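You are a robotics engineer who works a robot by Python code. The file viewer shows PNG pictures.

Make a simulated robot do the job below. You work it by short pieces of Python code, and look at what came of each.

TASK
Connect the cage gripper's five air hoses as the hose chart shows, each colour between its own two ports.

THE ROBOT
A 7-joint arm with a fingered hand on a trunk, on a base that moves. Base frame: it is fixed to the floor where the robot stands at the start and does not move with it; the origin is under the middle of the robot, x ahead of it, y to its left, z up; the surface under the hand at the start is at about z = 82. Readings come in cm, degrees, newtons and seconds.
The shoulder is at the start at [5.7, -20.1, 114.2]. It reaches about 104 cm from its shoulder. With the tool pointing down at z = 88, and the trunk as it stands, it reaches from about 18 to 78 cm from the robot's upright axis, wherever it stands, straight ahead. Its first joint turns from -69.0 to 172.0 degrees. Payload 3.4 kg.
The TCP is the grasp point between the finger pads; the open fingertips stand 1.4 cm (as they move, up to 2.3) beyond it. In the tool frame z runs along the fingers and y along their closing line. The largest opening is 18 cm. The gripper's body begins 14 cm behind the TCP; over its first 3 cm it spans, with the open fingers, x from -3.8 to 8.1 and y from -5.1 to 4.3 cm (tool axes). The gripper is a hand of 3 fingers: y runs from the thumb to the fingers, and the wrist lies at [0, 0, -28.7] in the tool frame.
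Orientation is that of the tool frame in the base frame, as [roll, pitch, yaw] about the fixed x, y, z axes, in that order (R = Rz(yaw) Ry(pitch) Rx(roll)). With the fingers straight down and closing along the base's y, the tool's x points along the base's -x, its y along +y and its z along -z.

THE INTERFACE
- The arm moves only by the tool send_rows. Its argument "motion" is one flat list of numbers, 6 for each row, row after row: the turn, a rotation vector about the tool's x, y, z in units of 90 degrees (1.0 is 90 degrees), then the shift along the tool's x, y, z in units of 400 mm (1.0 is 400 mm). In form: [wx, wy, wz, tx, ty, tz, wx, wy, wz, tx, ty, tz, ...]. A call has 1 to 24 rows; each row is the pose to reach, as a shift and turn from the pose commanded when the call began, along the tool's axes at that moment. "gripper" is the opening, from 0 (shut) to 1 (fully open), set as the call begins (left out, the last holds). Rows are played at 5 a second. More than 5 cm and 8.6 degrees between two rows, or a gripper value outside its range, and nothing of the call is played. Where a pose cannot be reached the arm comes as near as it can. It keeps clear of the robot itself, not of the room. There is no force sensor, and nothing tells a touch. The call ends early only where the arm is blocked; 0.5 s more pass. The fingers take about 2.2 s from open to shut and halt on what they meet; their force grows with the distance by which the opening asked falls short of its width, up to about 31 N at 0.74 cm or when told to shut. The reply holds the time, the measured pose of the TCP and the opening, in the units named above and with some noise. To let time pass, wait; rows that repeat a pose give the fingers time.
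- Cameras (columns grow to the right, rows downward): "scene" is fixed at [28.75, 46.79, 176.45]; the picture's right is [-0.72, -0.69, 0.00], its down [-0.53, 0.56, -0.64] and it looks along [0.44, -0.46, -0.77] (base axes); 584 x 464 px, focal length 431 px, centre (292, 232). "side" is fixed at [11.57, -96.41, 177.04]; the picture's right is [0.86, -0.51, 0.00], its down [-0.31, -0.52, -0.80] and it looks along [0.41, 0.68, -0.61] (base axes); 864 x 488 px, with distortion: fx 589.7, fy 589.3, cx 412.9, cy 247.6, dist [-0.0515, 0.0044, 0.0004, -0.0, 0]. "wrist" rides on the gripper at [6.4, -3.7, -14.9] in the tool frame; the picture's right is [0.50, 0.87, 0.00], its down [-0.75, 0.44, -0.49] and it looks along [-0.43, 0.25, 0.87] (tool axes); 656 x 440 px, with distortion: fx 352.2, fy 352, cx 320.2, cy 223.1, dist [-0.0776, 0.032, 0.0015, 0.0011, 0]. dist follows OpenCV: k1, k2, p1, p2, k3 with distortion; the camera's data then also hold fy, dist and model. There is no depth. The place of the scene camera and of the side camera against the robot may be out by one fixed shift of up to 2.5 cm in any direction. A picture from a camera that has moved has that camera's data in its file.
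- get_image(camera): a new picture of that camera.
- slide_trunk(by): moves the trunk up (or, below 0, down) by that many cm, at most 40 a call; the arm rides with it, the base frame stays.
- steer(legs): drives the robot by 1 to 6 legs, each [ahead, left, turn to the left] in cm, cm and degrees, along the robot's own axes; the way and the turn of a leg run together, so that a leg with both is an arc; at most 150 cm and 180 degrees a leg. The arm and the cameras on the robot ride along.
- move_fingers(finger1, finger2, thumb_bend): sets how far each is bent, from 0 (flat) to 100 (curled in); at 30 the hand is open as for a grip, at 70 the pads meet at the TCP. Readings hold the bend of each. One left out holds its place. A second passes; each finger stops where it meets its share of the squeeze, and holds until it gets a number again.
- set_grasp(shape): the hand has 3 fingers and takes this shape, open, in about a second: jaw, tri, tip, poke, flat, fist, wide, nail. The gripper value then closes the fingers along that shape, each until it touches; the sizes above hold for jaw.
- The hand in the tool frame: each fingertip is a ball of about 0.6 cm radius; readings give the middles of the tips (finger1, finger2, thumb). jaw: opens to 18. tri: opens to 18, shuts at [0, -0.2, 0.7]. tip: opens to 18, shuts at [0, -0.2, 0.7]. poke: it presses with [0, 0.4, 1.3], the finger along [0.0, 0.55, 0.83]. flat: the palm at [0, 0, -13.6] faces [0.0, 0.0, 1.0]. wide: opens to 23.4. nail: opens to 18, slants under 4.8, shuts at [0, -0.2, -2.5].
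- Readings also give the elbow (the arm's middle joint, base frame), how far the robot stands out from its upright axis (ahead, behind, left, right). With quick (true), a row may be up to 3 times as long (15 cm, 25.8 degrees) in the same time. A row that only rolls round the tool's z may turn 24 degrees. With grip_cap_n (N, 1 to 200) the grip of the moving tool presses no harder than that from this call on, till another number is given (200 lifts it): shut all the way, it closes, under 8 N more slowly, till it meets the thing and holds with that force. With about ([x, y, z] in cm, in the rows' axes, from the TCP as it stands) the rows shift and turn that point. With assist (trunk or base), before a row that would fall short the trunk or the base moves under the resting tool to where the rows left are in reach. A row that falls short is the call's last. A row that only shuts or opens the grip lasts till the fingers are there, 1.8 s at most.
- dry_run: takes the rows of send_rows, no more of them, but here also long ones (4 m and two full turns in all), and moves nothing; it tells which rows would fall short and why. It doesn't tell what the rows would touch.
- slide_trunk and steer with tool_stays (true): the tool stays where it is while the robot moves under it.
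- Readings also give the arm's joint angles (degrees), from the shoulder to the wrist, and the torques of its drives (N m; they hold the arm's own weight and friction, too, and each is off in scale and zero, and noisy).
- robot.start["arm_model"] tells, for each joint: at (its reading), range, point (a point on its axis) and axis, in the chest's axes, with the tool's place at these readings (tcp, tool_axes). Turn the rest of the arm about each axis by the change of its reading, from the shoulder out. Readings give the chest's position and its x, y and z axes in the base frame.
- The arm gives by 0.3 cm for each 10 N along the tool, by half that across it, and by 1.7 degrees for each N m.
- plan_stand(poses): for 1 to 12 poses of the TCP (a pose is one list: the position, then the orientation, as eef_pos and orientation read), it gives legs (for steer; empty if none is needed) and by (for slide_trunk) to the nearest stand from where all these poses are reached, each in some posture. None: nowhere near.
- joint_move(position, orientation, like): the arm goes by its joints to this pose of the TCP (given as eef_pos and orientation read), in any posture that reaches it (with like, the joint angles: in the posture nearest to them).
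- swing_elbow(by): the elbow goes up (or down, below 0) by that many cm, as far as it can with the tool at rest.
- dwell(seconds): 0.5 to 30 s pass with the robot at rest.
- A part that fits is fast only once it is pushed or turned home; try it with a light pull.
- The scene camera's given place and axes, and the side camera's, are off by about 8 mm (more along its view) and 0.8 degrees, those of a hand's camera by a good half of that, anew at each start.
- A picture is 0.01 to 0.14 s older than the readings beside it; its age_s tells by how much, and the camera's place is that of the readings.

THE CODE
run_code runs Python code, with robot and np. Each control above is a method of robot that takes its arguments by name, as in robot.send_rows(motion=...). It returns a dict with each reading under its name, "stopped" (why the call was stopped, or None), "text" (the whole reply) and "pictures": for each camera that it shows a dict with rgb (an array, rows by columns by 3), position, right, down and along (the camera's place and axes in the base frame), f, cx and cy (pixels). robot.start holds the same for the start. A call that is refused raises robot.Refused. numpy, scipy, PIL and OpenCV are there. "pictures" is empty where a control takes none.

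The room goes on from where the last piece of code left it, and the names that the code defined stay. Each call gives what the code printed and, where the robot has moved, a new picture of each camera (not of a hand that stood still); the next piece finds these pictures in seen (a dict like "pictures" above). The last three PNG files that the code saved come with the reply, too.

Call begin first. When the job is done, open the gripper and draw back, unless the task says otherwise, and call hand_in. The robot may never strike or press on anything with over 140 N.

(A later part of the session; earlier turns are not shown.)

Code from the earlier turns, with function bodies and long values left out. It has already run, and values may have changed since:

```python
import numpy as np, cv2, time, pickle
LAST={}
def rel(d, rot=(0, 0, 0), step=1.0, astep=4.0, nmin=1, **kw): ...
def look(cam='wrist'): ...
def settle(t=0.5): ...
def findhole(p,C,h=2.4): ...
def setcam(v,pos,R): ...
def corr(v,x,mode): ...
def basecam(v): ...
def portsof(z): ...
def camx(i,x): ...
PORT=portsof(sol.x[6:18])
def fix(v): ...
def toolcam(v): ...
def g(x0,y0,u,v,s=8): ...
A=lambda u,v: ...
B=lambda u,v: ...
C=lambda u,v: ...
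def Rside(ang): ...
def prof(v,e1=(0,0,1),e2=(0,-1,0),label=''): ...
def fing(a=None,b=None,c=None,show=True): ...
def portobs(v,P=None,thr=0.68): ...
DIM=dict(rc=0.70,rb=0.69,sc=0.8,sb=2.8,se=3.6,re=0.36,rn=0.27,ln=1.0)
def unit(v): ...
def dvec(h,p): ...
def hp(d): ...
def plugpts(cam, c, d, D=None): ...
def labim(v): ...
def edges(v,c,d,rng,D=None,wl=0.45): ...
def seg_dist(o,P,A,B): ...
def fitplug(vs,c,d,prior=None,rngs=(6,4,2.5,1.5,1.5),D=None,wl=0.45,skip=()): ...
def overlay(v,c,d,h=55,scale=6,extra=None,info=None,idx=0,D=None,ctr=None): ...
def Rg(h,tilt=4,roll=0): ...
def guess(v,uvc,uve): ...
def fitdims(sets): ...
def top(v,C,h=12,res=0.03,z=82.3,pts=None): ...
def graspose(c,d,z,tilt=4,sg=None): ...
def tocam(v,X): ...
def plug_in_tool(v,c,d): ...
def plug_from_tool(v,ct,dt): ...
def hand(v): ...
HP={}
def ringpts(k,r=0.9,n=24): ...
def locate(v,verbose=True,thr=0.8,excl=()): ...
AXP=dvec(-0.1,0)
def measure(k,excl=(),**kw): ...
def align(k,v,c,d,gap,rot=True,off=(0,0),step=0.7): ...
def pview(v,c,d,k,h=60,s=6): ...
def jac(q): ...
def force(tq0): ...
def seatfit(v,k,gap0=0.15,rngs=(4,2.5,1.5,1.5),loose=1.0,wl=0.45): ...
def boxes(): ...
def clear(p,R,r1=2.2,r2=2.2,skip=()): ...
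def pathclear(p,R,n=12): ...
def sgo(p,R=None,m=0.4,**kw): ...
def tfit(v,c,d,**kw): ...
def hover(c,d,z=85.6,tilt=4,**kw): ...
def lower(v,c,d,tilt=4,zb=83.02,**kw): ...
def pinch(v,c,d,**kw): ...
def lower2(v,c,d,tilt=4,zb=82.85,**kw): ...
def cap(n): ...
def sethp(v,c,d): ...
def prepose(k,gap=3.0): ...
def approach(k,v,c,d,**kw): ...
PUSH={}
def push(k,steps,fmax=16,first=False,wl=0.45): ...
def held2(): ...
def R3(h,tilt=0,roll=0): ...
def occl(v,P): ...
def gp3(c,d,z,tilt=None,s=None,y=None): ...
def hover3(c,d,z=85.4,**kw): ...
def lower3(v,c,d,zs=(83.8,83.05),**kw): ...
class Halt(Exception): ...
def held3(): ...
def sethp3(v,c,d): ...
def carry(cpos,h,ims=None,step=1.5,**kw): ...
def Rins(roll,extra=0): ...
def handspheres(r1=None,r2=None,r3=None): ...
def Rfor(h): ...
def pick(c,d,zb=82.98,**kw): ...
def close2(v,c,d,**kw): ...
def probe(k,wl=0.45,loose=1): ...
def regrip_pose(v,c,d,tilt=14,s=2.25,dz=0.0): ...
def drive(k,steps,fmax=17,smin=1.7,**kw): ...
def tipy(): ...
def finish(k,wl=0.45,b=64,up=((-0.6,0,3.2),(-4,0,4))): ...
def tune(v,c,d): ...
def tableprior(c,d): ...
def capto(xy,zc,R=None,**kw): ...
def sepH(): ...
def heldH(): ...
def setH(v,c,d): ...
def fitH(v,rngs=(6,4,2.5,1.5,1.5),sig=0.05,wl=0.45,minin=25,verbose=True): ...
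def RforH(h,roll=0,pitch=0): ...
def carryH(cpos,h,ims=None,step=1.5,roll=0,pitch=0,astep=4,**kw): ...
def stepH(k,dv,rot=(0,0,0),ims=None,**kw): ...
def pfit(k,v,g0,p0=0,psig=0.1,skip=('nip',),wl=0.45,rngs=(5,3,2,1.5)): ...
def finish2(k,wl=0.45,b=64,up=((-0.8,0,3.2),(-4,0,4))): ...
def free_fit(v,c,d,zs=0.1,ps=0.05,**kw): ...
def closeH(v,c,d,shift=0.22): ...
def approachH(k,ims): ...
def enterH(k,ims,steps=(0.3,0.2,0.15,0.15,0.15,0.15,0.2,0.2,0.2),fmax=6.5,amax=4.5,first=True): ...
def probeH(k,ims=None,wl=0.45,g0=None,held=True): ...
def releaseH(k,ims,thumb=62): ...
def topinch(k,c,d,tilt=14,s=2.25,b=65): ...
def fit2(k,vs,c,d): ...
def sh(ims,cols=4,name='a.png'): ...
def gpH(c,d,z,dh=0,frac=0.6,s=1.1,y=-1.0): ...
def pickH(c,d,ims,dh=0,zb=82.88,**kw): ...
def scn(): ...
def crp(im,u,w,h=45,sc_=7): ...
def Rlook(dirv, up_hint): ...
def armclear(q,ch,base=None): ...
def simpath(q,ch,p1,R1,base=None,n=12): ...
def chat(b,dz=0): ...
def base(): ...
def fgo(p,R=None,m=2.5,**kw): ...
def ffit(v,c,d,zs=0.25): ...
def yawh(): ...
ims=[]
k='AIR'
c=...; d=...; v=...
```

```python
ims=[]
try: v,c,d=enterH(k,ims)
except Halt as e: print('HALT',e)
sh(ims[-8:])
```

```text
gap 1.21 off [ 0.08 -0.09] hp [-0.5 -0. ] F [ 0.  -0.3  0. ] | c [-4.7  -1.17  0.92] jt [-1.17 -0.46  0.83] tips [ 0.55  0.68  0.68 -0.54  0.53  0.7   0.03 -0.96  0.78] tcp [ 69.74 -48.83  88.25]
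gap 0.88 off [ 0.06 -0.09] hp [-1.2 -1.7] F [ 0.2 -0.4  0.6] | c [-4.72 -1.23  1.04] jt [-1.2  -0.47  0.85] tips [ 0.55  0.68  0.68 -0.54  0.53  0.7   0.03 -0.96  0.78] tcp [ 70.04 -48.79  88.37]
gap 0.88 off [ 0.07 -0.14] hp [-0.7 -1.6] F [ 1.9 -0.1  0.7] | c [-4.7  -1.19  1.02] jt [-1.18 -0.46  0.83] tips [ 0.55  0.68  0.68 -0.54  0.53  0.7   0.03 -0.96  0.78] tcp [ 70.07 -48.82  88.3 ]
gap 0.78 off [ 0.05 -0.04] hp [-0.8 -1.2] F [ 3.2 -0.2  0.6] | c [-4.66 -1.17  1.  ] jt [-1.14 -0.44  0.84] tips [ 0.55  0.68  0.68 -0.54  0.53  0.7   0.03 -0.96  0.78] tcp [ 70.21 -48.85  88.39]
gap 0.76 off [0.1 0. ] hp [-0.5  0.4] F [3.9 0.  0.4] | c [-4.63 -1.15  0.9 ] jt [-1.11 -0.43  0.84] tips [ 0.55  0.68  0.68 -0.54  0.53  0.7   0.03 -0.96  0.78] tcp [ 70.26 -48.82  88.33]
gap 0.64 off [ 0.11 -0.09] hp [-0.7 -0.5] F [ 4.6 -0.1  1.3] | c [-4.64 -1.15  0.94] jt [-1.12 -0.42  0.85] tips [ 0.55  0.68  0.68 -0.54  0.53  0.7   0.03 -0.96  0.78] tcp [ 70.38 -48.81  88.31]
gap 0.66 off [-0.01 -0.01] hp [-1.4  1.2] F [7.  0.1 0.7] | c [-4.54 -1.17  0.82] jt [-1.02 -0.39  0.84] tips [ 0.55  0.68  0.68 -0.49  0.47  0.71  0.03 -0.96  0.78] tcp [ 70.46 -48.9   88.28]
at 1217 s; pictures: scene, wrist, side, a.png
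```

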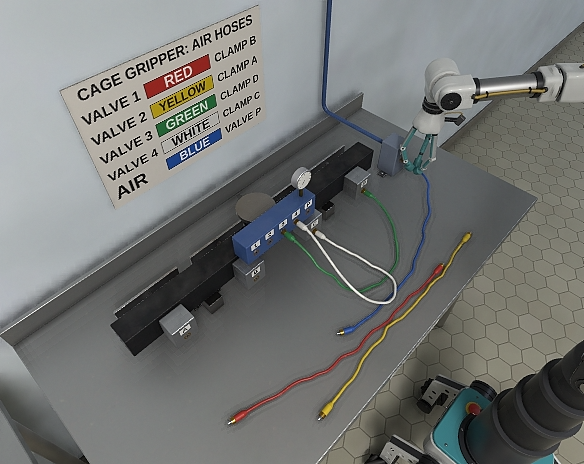

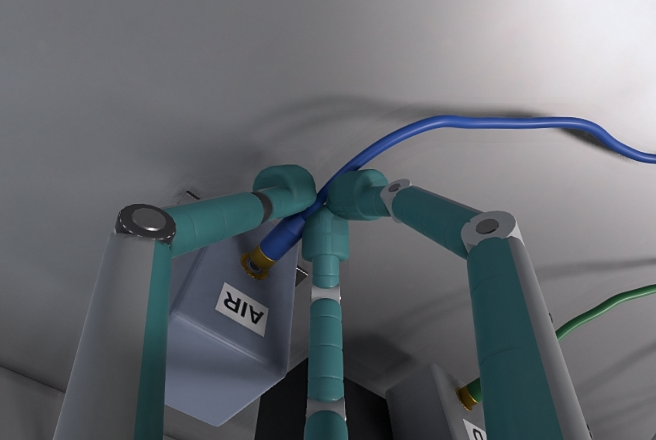

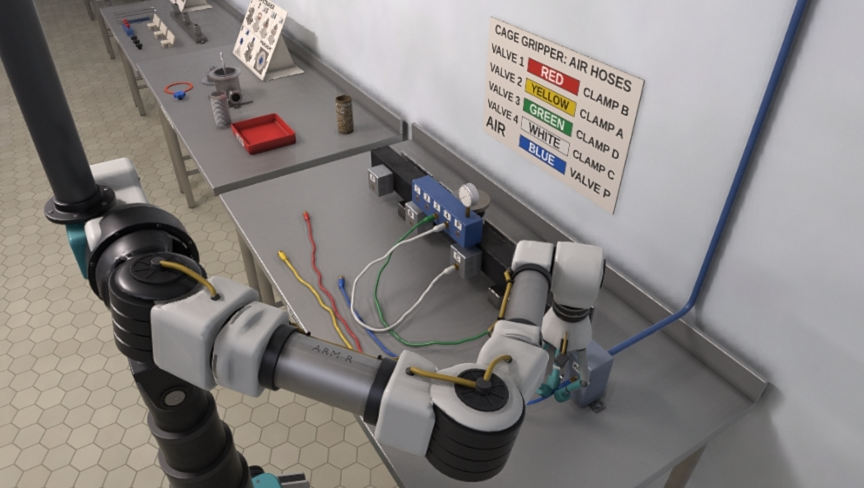

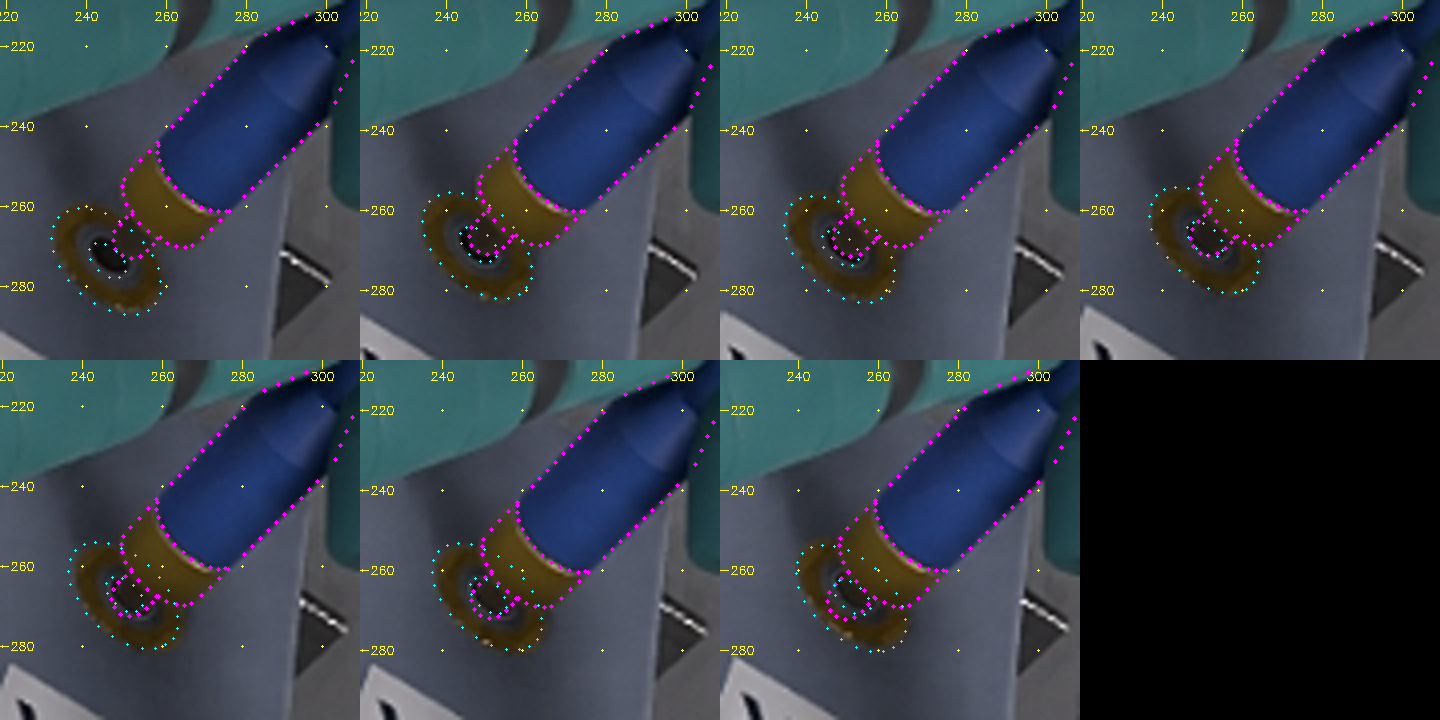

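```python
ims=[]
for dx in (0.15,0.12,0.1):
    rel([dx,0,0],step=0.2); settle(); v,c,d=probeH(k,ims)
    if sepH()<1.4 or PUSH['F']>8.6 or np.abs(hp(d)).max()>4.5: break
v,c,d=releaseH(k,ims); vA=v; sh(ims,3)
```

```text
gap 0.51 off [-0.04 -0.01] hp [-1.9  1.1] inl 32 35 F [ 8.  -0.1  0.4] | c [-4.49 -1.14  0.84] jt [-0.98 -0.35  0.86] tips [ 0.55  0.68  0.68 -0.4   0.49  0.64  0.03 -0.96  0.78] sep 1.54 tcp [ 70.66 -48.92  88.3 ]
gap 0.52 off [ 0.   -0.02] hp [-1.9  2.5] inl 32 34 F [8.6 0.  0.7] | c [-4.43 -1.13  0.75] jt [-0.92 -0.33  0.86] tips [ 0.55  0.68  0.68 -0.4   0.49  0.64  0.03 -0.96  0.78] sep 1.54 tcp [ 70.71 -48.89  88.2 ]
gap 0.50 off [ 0.05 -0.02] hp [-2.3  2.7] inl 32 32 F [9.5 0.  0.1] | c [-4.38 -1.13  0.73] jt [-0.88 -0.31  0.86] tips [ 0.58  0.73  0.73 -0.43  0.59  0.6   0.05 -0.84  0.8 ] sep 1.50 tcp [ 70.78 -48.83  88.19]
gap 0.51 off [ 0.   -0.01] hp [-1.8  0.8] inl 33 33 F [ 0.1 -0.5  0.8] | c [-4.58 -1.15  0.87] jt [-1.07 -0.36  0.86] tips [ 0.48  0.65  0.77 -0.42  0.56  0.66  0.03 -0.92  0.71] sep 1.52 tcp [ 70.57 -48.9   88.32]
gap 0.46 off [-0.05 -0.03] hp [2.6 4. ] inl 36 36 F [-0.6 -0.5  0.3] | c [-4.62 -1.21  0.9 ] jt [-1.06 -0.69  1.08] tips [ 0.67  0.58  0.63 -0.67  0.44  0.69  0.04 -2.43  0.73] sep 2.94 tcp [ 70.56 -48.91  88.32]
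gap 0.56 off [ 0.03 -0.04] hp [0.3 4.4] inl 40 40 F [ 0.3  0.2 -0.8] | c [-6.33 -1.32  4.2 ] jt [-2.8  -0.65  4.41] tips [ 0.72  0.43  0.68 -0.64  0.38  0.71  0.04 -2.43  0.73] sep 2.83 tcp [ 68.71 -49.06  91.58]
at 1228 s; pictures: scene, wrist, side, a.png
```

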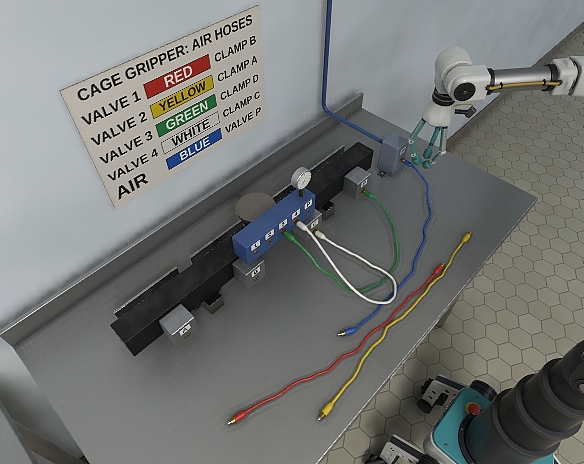

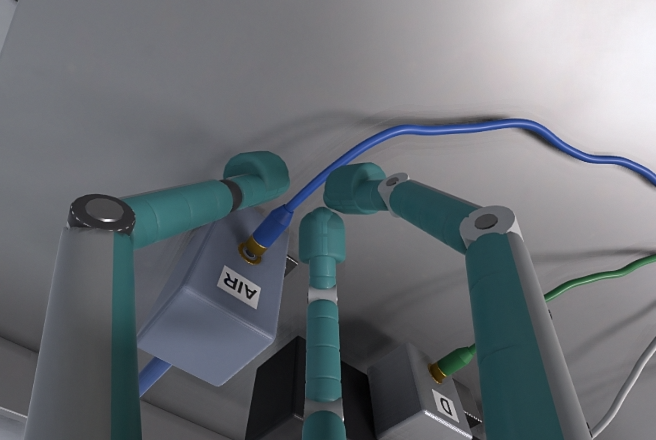

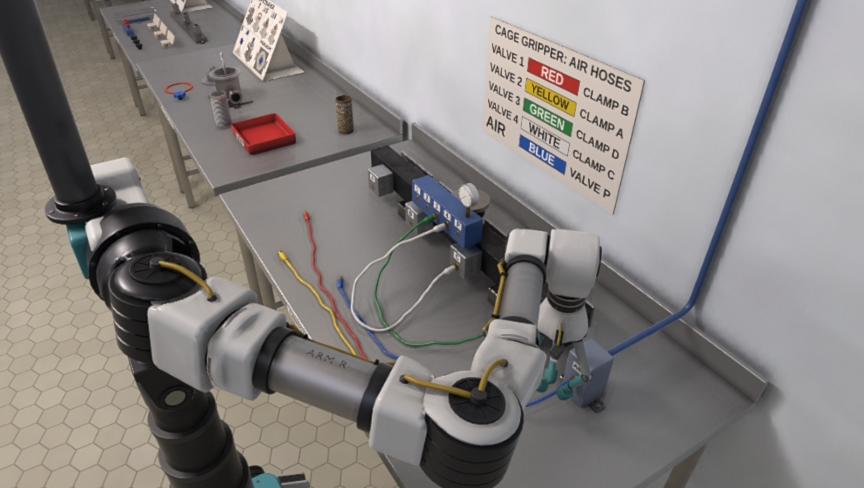

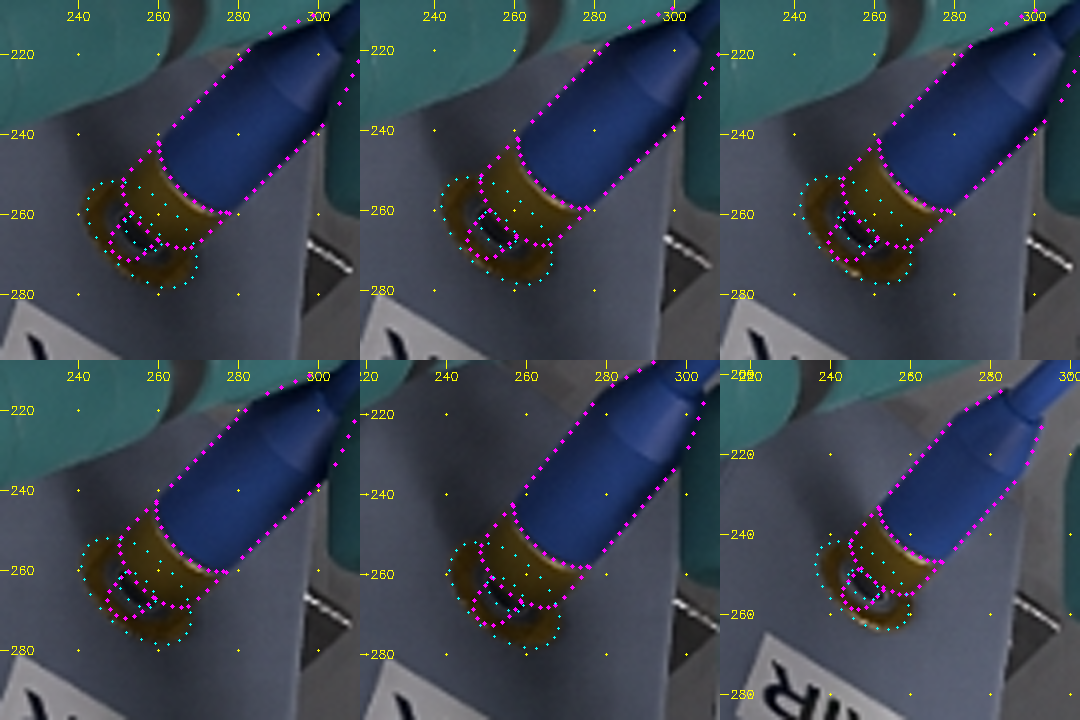

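```python
def stage2a(k,vA,c,d,ims,tilt=14,b=64,s=2.22):
    v=topinch(k,c,d,tilt=tilt,s=s,b=b); c,d=fit2(k,[vA,v],c,d); ims.append(pview(v,c,d,k,45,4))
    regrip_pose(v,c,d,tilt=tilt,s=s,dz=0.5); settle(); v=locate(fix(look()),verbose=False,excl=(k,)); c,d=fit2(k,[vA,v],c,d)
    tq0=np.array(LAST['joint torques'])
    regrip_pose(v,c,d,tilt=tilt,s=s,dz=-0.1); settle(); v=locate(fix(look()),verbose=False,excl=(k,)); c,d=fit2(k,[vA,v],c,d); ims.append(pview(v,c,d,k,45,4)); print(force(tq0)[:3],LAST['fingertips'])
    return v,c,d
ims=[]
try: v,c,d=stage2a(k,vA,c,d,ims,tilt=17)
except Halt as e: print('HALT',e)
sh(ims)
```

```text
(64, 64, 0) [[1.64, 1.03, 0.73], [-1.73, 1.01, 0.83], [-0.05, -12.06, -0.47]] [64.0, 64.0, 29.0] None
gap 0.61 off [0.02 0.01] hp [0.8 2.7] inl 97 99 c [0.26 2.52 3.33] at y=.62 [0.23 0.62 2.84]
clear [(0.91, 'air', 19), (7.5, 'beam', 3), (10.93, 'clampD', 9)]
gap 0.63 off [0.01 0.03] hp [0.7 2.6] inl 117 120 c [-0.03  2.65  1.8 ] at y=.62 [-0.06  0.62  1.29]
clear [(0.93, 'air', 19), (7.52, 'beam', 3), (10.8, 'clampD', 9)]
gap 0.64 off [0.01 0.04] hp [0.6 2.6] inl 116 120 c [0.08 2.77 1.31] at y=.62 [0.05 0.62 0.74]
[ 0.144 -0.109 -0.4  ] [[1.64, 1.03, 0.73], [-1.73, 1.01, 0.83], [-0.04, -13.85, -1.52]]
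at 1240 s; pictures: scene, wrist, side, a.png
```

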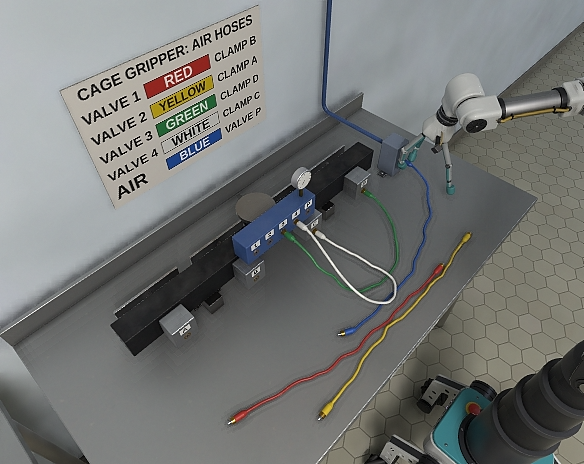

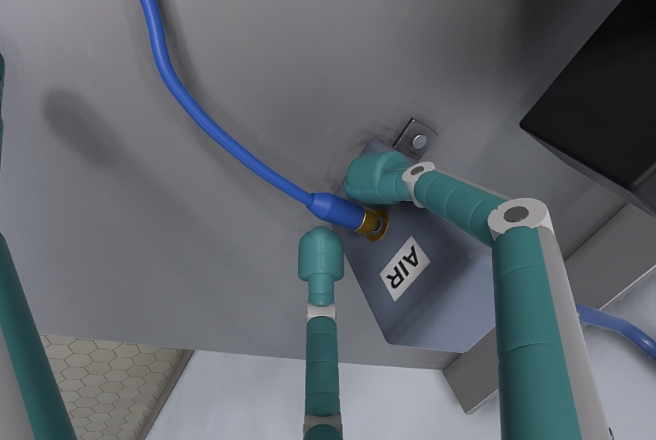

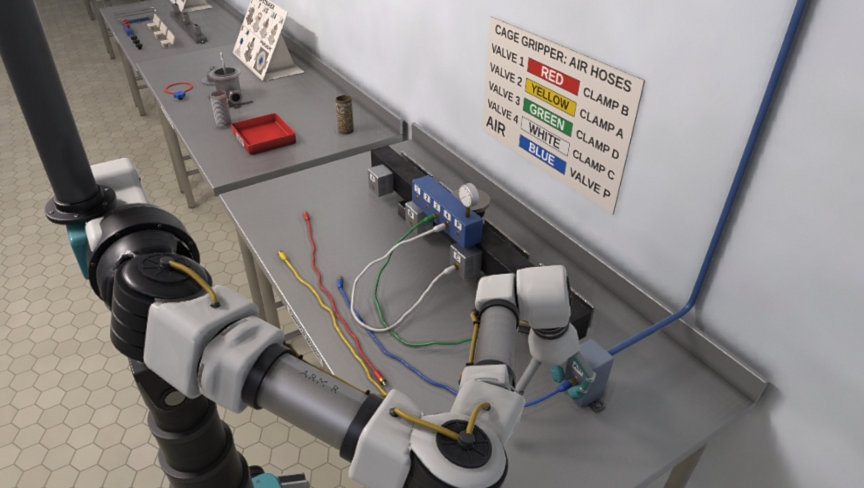

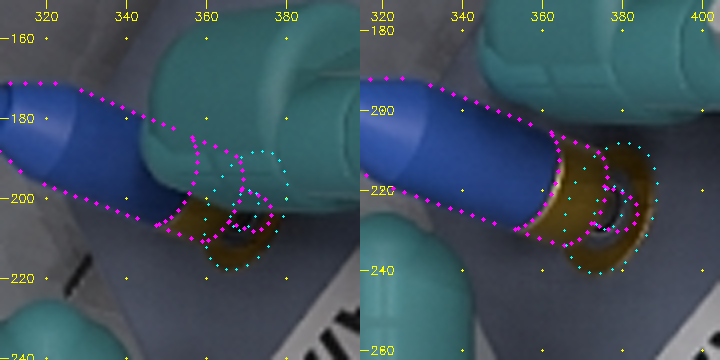

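```python
ims=[]
rel([0,0.04,-0.06],step=0.2); settle(); PUSH['tq0']=np.array(LAST['joint torques'])
fing(70,70); settle(); v,c,d=probe(k); ims.append(pview(v,c,d,k,45,4))
if held2():
    rel([0.35,0,0.35],step=0.25); settle(); v,c,d=probe(k); ims.append(pview(v,c,d,k,45,4))
    if held2(): ims+=drive(k,[0.35,0.3])
sh(ims,4)
```

```text
(70, 70, None) [[0.98, 0.33, 0.92], [-0.97, 0.38, 0.85], [-0.04, -13.85, -1.52]] [68.0, 68.0, 0.0] None
gap -0.01 off [-0.05  0.01] hp [-3.5  1.5] inl 20 20 F [-3.   0.2 -2. ] tips [ 0.98  0.33  0.92 -0.97  0.38  0.85] s 2.91 piv [0.22 0.73] tcp [ 72.23 -49.23  88.06]
gap 0.56 off [ 0.02 -0.02] hp [-0.3  3.1] inl 23 24 F [2.2 0.3 0.5] tips [ 1.    0.26  0.93 -1.1   0.14  0.91] s 2.08 piv [0.03 1.09] tcp [ 72.58 -49.15  88.39]
gap -0.08 off [-0.03  0.  ] hp [-4.2 -0.2] inl 17 17 F [ 4.6  0.4 -0.3] tips [ 0.98 -0.03  0.89 -0.96 -0.04  0.77] s 2.79 piv [0.15 0.76] tcp [ 72.78 -49.12  88.29]
at 1246 s; pictures: scene, wrist, side, a.png
```

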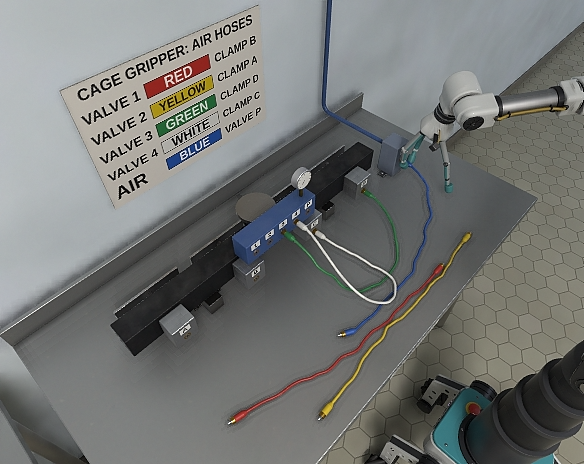

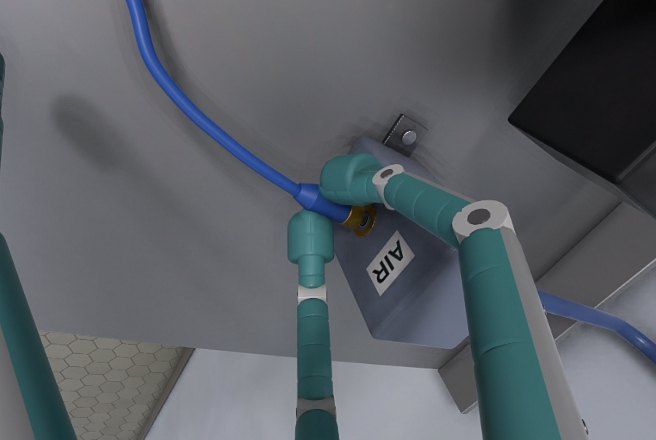

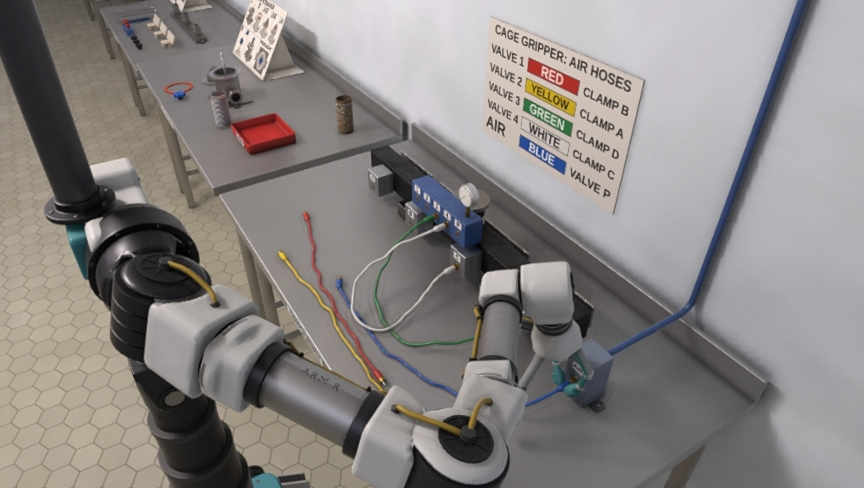

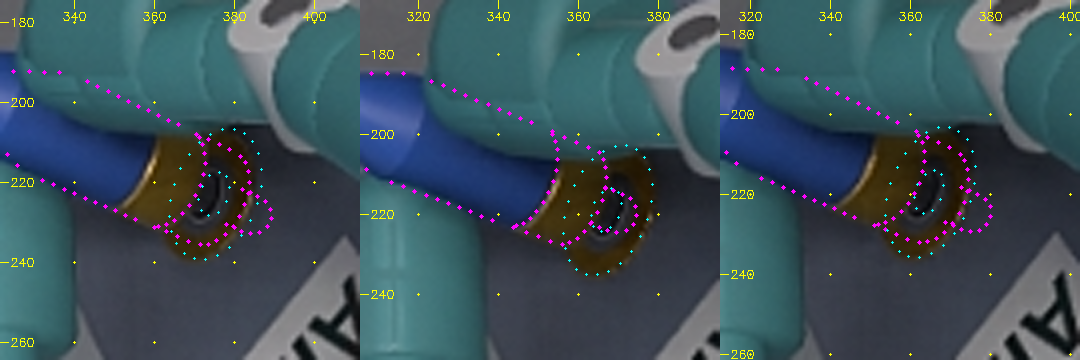

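```python
def probe(k,wl=0.45,loose=1):
    v=locate(fix(look()),verbose=False,excl=(k,)); F=force(PUSH['tq0']); cands=[]
    for g0 in (0.05,0.35,0.6):
        def prior(c,d):
            e=c+d*(PORT[k][0]-c[0])-PORT[k]; return np.array([e[1]/0.1,e[2]/0.05,(d[1]-AXP[1])/0.1,d[2]/(0.08*loose)])
        c,d,info=fitplug([v],PORT[k]-AXP*g0,AXP,prior,rngs=(5,3,2,1.5),skip=('nip','cf','collar'),wl=wl); cands.append((info['inl'],c,d,info))
    _,c,d,info=max(cands,key=lambda t:t[0]); PUSH['gap']=PORT[k][0]-c[0]; PUSH['F']=F[0]; tp=v['tips']; ct,dt=plug_in_tool(v,c,d); ym=tp[:2,1].mean(); g=ct+dt*(ym-ct[1])/dt[1]
    print('gap %.2f'%PUSH['gap'],[(round(PORT[k][0]-a[1][0],2),a[0]) for a in cands],'off',np.round((c-PORT[k])[1:],2),'hp',np.round(hp(d),1),'F',np.round(F,1),'tips',tp[:2].ravel(),'s %.2f'%(ct[1]-ym),'piv',np.round(g[[0,2]],2),'tcp',np.round(hand(v)[0],2))
    return v,c,d
ims=[]; v,c,d=probe(k); ims.append(pview(v,c,d,k,45,4))
ims+=drive(k,[0.3,0.3,0.25]); sh(ims)
```

```text
gap 0.60 [(np.float64(-0.09), 15), (np.float64(-0.09), 17), (np.float64(0.6), 18)] off [ 0.   -0.07] hp [-1.1  4.8] F [ 4.6  0.4 -0.3] tips [ 0.98 -0.03  0.89 -0.96 -0.04  0.77] s 2.12 piv [0.01 1.04] tcp [ 72.78 -49.12  88.29]
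gap -0.21 [(np.float64(-0.21), 19), (np.float64(0.52), 19), (np.float64(0.52), 19)] off [0.07 0.  ] hp [-3.6  0.7] F [6.2 0.4 0.5] tips [ 0.91 -0.09  0.78 -0.99 -0.13  0.79] s 2.75 piv [0.13 0.85] tcp [ 73.01 -49.03  88.35]
at 1247 s; pictures: scene, wrist, side, a.png
```

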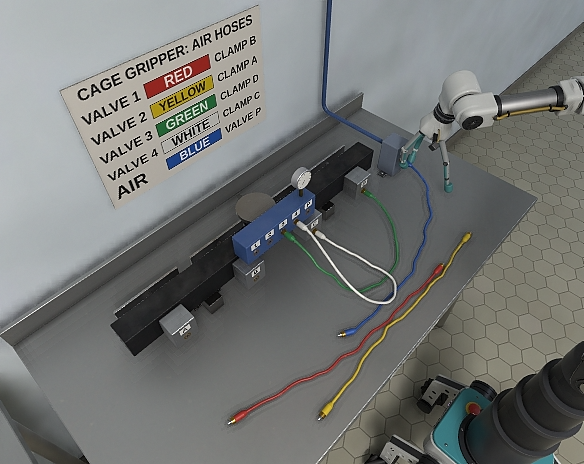

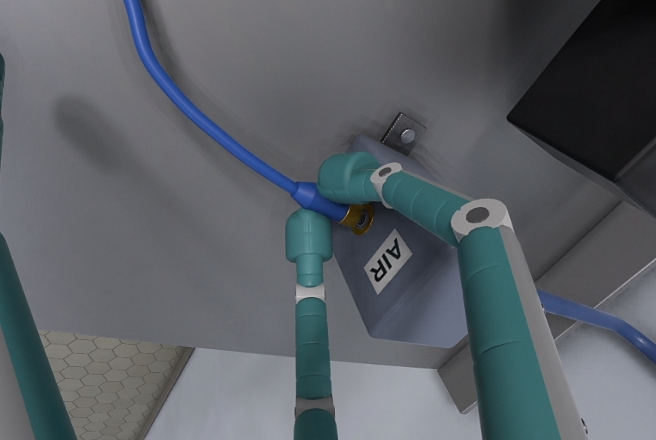

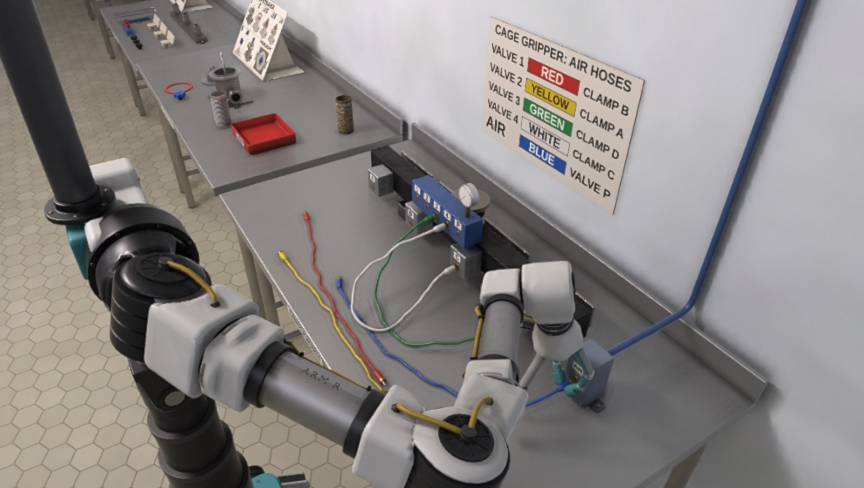

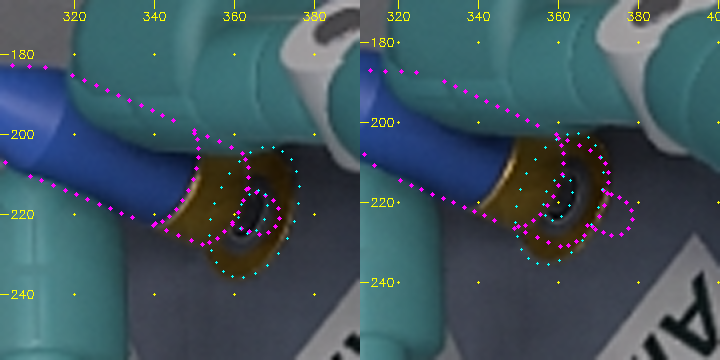

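```python
def probe(k,wl=0.45,loose=1):
    v=locate(fix(look()),verbose=False,excl=(k,)); F=force(PUSH['tq0']); cands=[]; tp=v['tips']; ym=tp[:2,1].mean()
    for g0 in (0.05,0.35,0.6):
        def prior(c,d):
            e=c+d*(PORT[k][0]-c[0])-PORT[k]; return np.array([e[1]/0.1,e[2]/0.05,(d[1]-AXP[1])/0.1,d[2]/(0.08*loose)])
        c,d,info=fitplug([v],PORT[k]-AXP*g0,AXP,prior,rngs=(5,3,2,1.5),skip=('nip','cf','collar'),wl=wl)
        s_=plug_in_tool(v,c,d)[0][1]-ym; g=PORT[k][0]-c[0]
        cands.append((info['inl']+4*min(g,0.7)-(20 if (s_>2.5 and held2()) else 0),c,d,info))
    _,c,d,info=max(cands,key=lambda t:t[0]); PUSH['gap']=PORT[k][0]-c[0]; PUSH['F']=F[0]; ct,dt=plug_in_tool(v,c,d); g=ct+dt*(ym-ct[1])/dt[1]
    print('gap %.2f'%PUSH['gap'],'inl',info['inl'],'off',np.round((c-PORT[k])[1:],2),'hp',np.round(hp(d),1),'F',np.round(F,1),'tips',tp[:2].ravel(),'s %.2f'%(ct[1]-ym),'piv',np.round(g[[0,2]],2),'tcp',np.round(hand(v)[0],2))
    return v,c,d
ims=[]; rel([0.1,-0.06,0.12],step=0.2); settle(); v,c,d=probe(k); ims.append(pview(v,c,d,k,45,4))
ims+=drive(k,[0.3,0.25,0.25]); sh(ims)
```

```text
gap 0.56 inl 19 off [-0.01  0.  ] hp [-1.7  1.8] F [6.9 0.3 0.7] tips [ 0.99 -0.23  0.78 -0.99 -0.13  0.79] s 2.01 piv [0.02 1.05] tcp [ 73.03 -49.13  88.53]
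gap 0.54 inl 21 off [ 0.02 -0.04] hp [-1.3  3.4] F [8.9 0.4 0.5] tips [ 0.99 -0.43  0.77 -1.   -0.45  0.8 ] s 2.06 piv [0.06 0.96] tcp [ 73.29 -49.14  88.42]
gap 0.54 inl 19 off [-0.06 -0.05] hp [-1.5  4.3] F [10.3  0.4 -0.2] tips [ 1.02 -0.55  0.86 -1.   -0.49  0.71] s 1.94 piv [0.04 1.01] tcp [ 73.49 -49.2   88.46]
gap 0.55 inl 19 off [-0.03 -0.03] hp [-2.7  3.8] F [ 9.4  0.2 -1. ] tips [ 0.87 -0.48  0.71 -0.88 -0.6   0.75] s 1.61 piv [0.05 1.16] tcp [ 73.79 -49.16  88.66]
at 1252 s; pictures: scene, wrist, side, a.png
```

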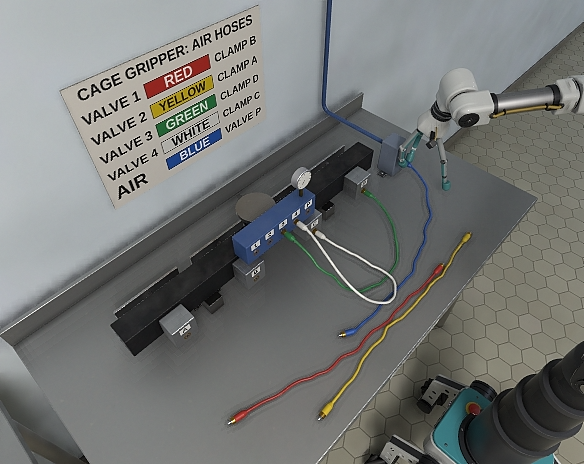

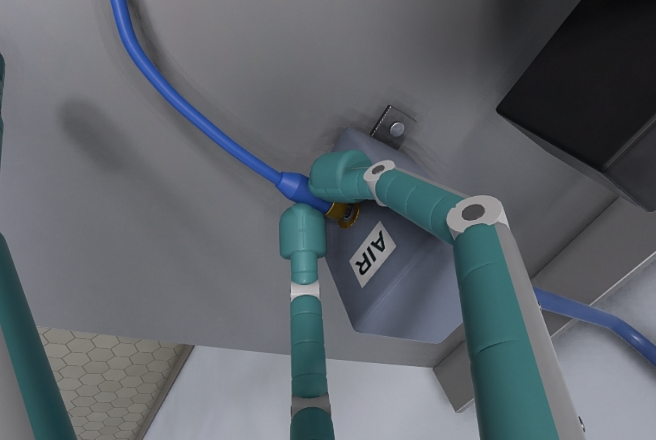

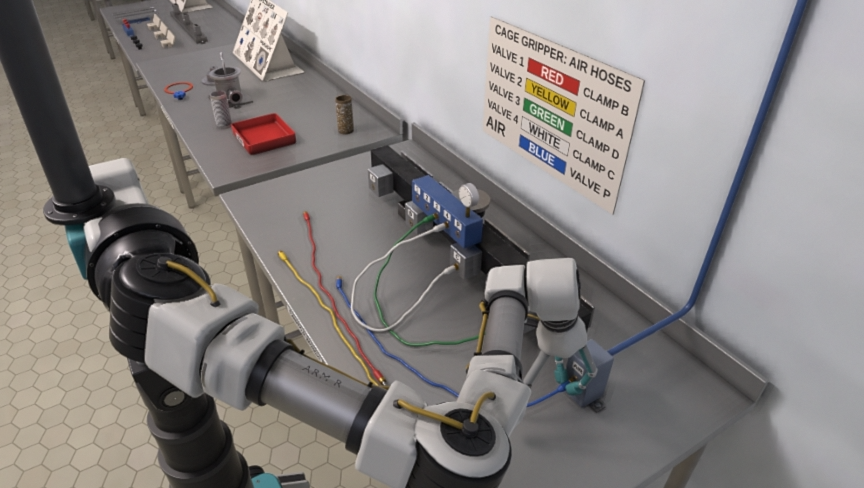

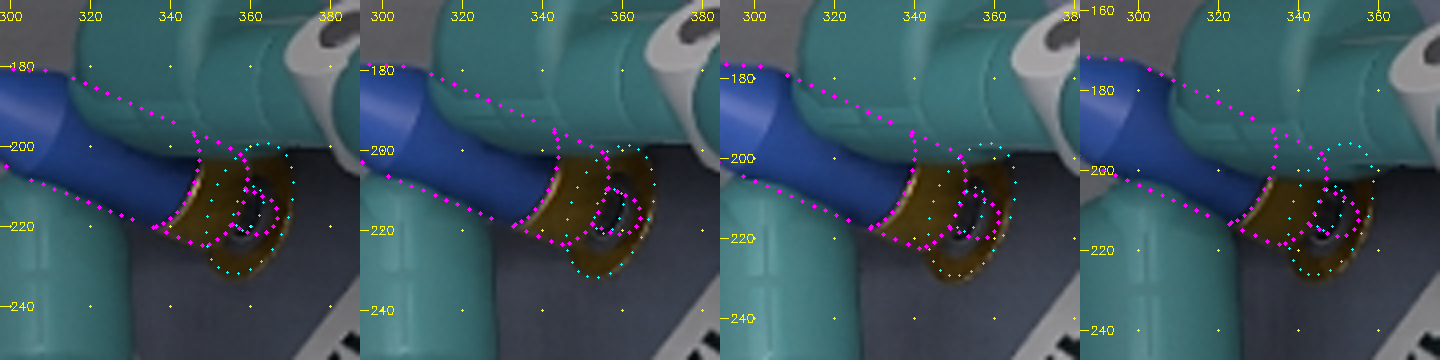

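```python
ims=[]
rel([-0.7,0,-0.1],step=0.35); rel([-0.55,0,0],step=0.35); settle(); v,c,d=probe(k)
fing(66.5,66.5,show=False); rel([-0.3,0,0],step=0.3); fing(64,64); settle()
v=locate(fix(look()),verbose=False,excl=(k,))
for rb in (0.67,0.68,0.69):
    DIM.update(rb=rb,re=0.38+rb-0.675); c,d=pfit(k,v,0.5,5); ims.append(pview(v,c,d,k,45,5))
sh(ims)
```

```text
gap 0.56 inl 18 off [-0.03 -0.05] hp [-2.4  4.7] F [-2.5 -0.5 -1.9] tips [ 0.88  0.26  0.89 -0.89  0.22  0.81] s 1.62 piv [0.08 1.32] tcp [ 72.97 -49.19  88.53]
(64, 64, None) [[1.68, 1.01, 0.75], [-1.69, 1.03, 0.78], [-0.04, -13.85, -1.52]] [64.0, 64.0, 0.0] None
gap 0.55 off [ 0.14 -0.07] hp [-1.5  6.2] inl 59 60 c [0.07 2.37 1.7 ] at y=.62 [0.12 0.62 1.36]
gap 0.47 off [ 0.12 -0.12] hp [-0.6  8.2] inl 58 60 c [0.05 2.43 1.78] at y=.62 [0.06 0.62 1.49]
gap 0.40 off [ 0.09 -0.17] hp [0.1 9.8] inl 57 60 c [0.02 2.48 1.84] at y=.62 [0.02 0.62 1.6 ]
at 1258 s; pictures: scene, wrist, side, a.png
```

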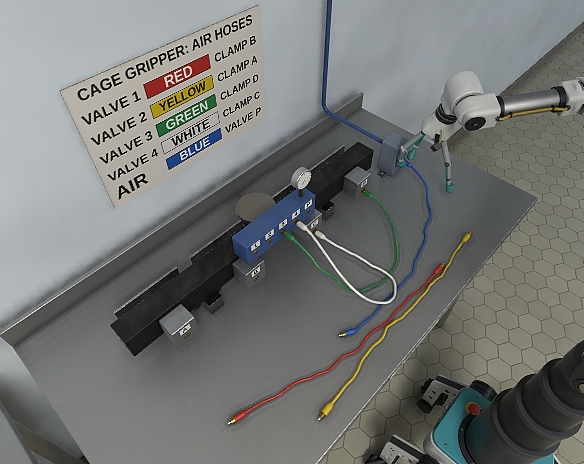

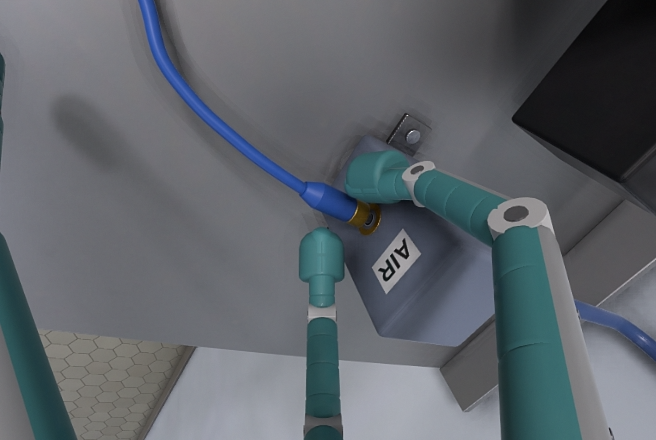

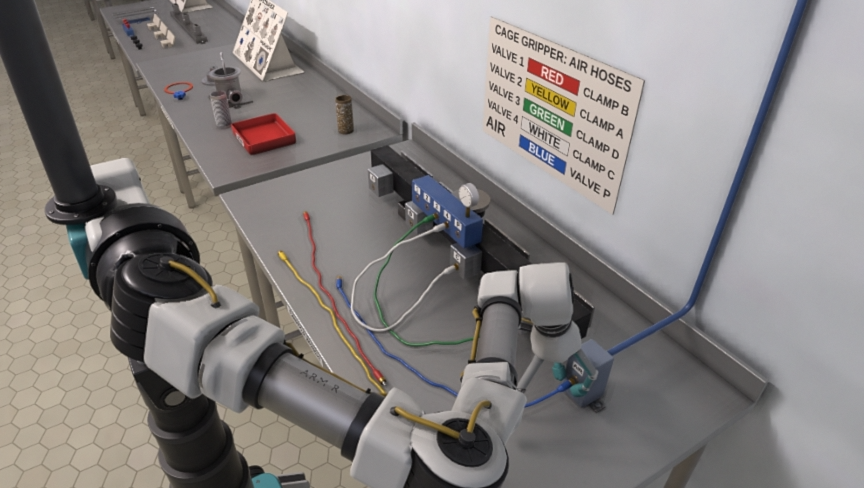

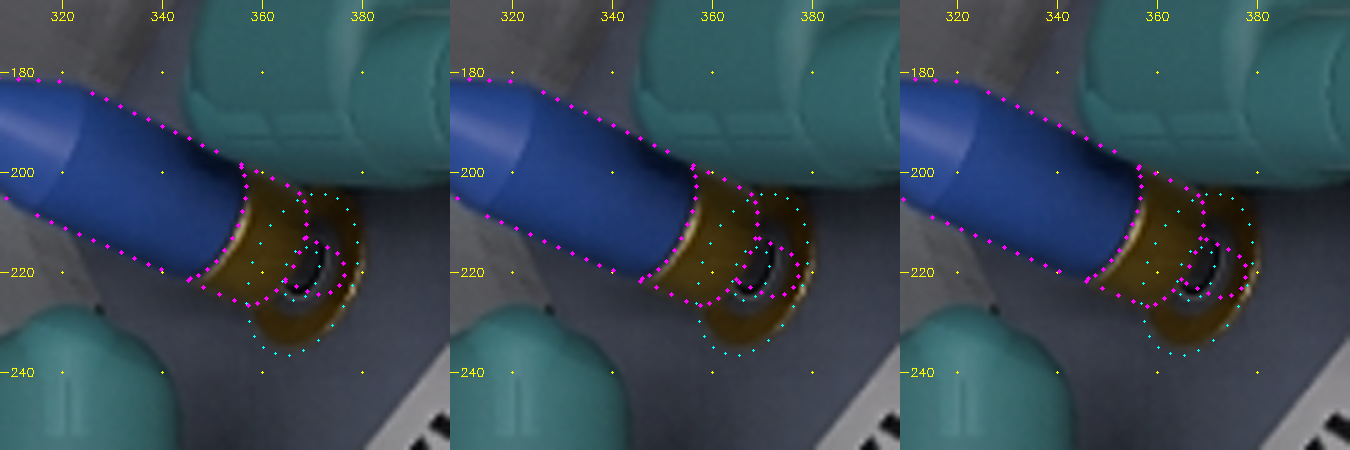

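```python
DIM.update(rb=0.675,re=0.38); ims=[]
t,R=hand(v); rel(R@np.array([0.08,-0.42,0.72]),step=0.3); settle()
v=locate(fix(look()),verbose=False,excl=(k,)); c,d=pfit(k,v,0.5,6); ims.append(pview(v,c,d,k,45,4)); print(hand(v)[0])
PUSH['tq0']=np.array(LAST['joint torques'])
fing(70,70); settle(); v,c,d=probe(k); ims.append(pview(v,c,d,k,45,4))
if held2():
    rel([0.3,0,0.4],step=0.25); settle(); v,c,d=probe(k); ims.append(pview(v,c,d,k,45,4))
sh(ims)
```

```text
gap 0.45 off [ 0.04 -0.07] hp [-0.8  7.8] inl 57 60 c [-0.12  2.8   1.03] at y=.62 [-0.1   0.62  0.66]
[ 72.373 -48.988  87.616]
(70, 70, None) [[1.01, 0.31, 0.93], [-0.97, 0.28, 0.92], [-0.04, -13.85, -1.52]] [68.0, 68.0, 0.0] None
gap 0.52 inl 30 off [ 0.09 -0.07] hp [-2.7  4. ] F [-3.7  0.5 -0.6] tips [ 1.01  0.31  0.93 -0.97  0.28  0.92] s 2.31 piv [0.06 0.4 ] tcp [ 72.52 -49.02  87.59]
gap 0.60 inl 28 off [ 0.07 -0.  ] hp [-2.8  0.3] F [0.8 0.5 0.4] tips [ 1.02  0.21  0.89 -0.87  0.24  0.94] s 2.17 piv [0.07 0.4 ] tcp [ 72.6  -49.05  87.84]
at 1263 s; pictures: scene, wrist, side, a.png
```

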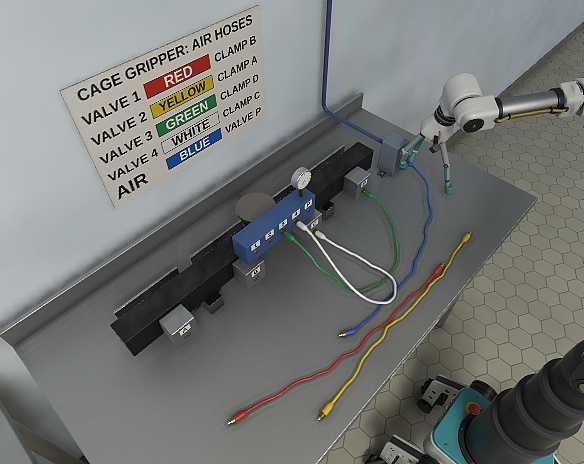

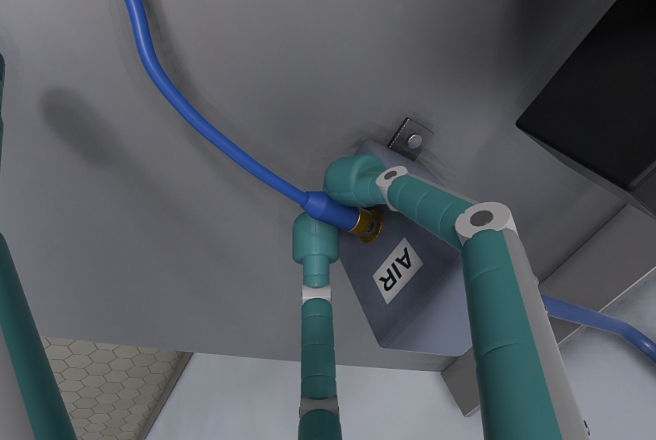

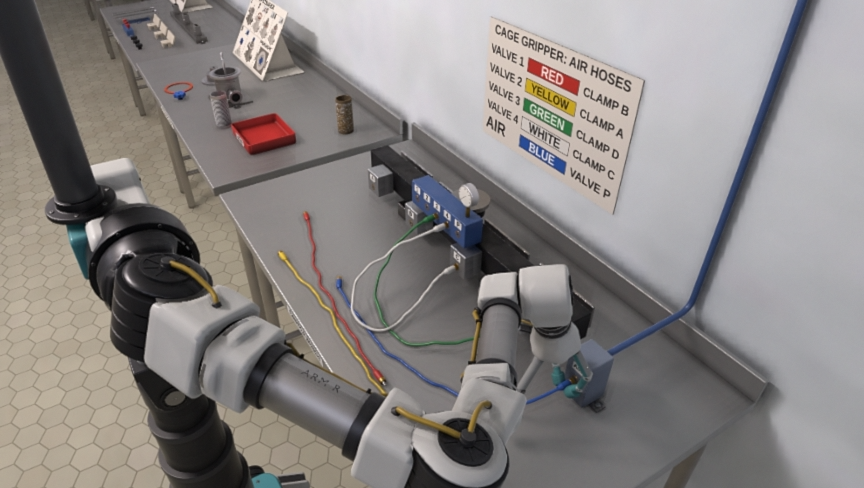

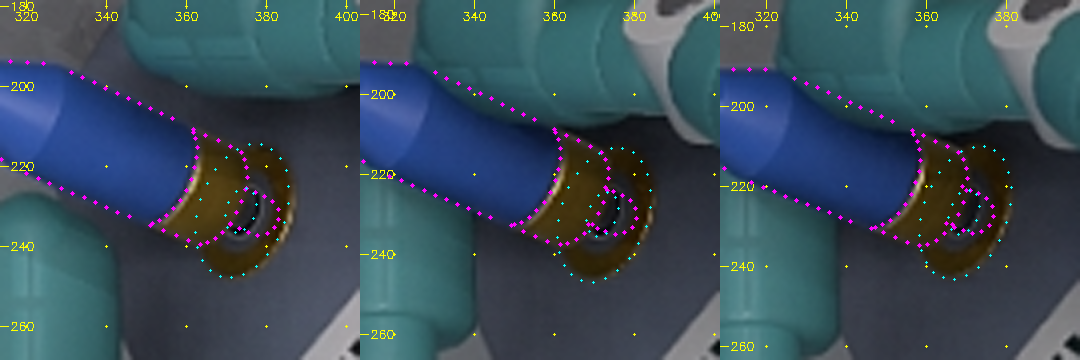

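```python
import inspect
k='AIR'; ims=[]
try:
    rel([0.1,-0.08,0.05],step=0.25); settle(); v,c,d=probe(k); ims.append(pview(v,c,d,k,45,4))
    ims+=drive(k,[0.25,0.25])
except Halt as e: print('HALT',e)
sh(ims,3,'a.png')
```

```text
gap 0.54 inl 29 off [ 0.   -0.01] hp [-2.   0.5] F [ 1.2 -0.1  0.9] tips [ 1.02  0.21  0.89 -0.87  0.24  0.94] s 2.14 piv [0.07 0.44] tcp [ 72.68 -49.15  87.86]
gap 0.52 inl 28 off [-0.04  0.01] hp [-1.6 -0.5] F [ 3.1 -0.2  1. ] tips [ 1.    0.    0.75 -0.86  0.01  0.79] s 2.20 piv [0.08 0.4 ] tcp [ 72.86 -49.21  87.95]
gap 0.58 inl 28 off [0.02 0.03] hp [-1.6 -0.6] F [5.1 0.  0.7] tips [ 0.98 -0.02  0.74 -0.94 -0.1   0.83] s 2.10 piv [0.09 0.36] tcp [ 72.97 -49.17  87.95]
at 1266 s; pictures: scene, wrist, side, a.png
```

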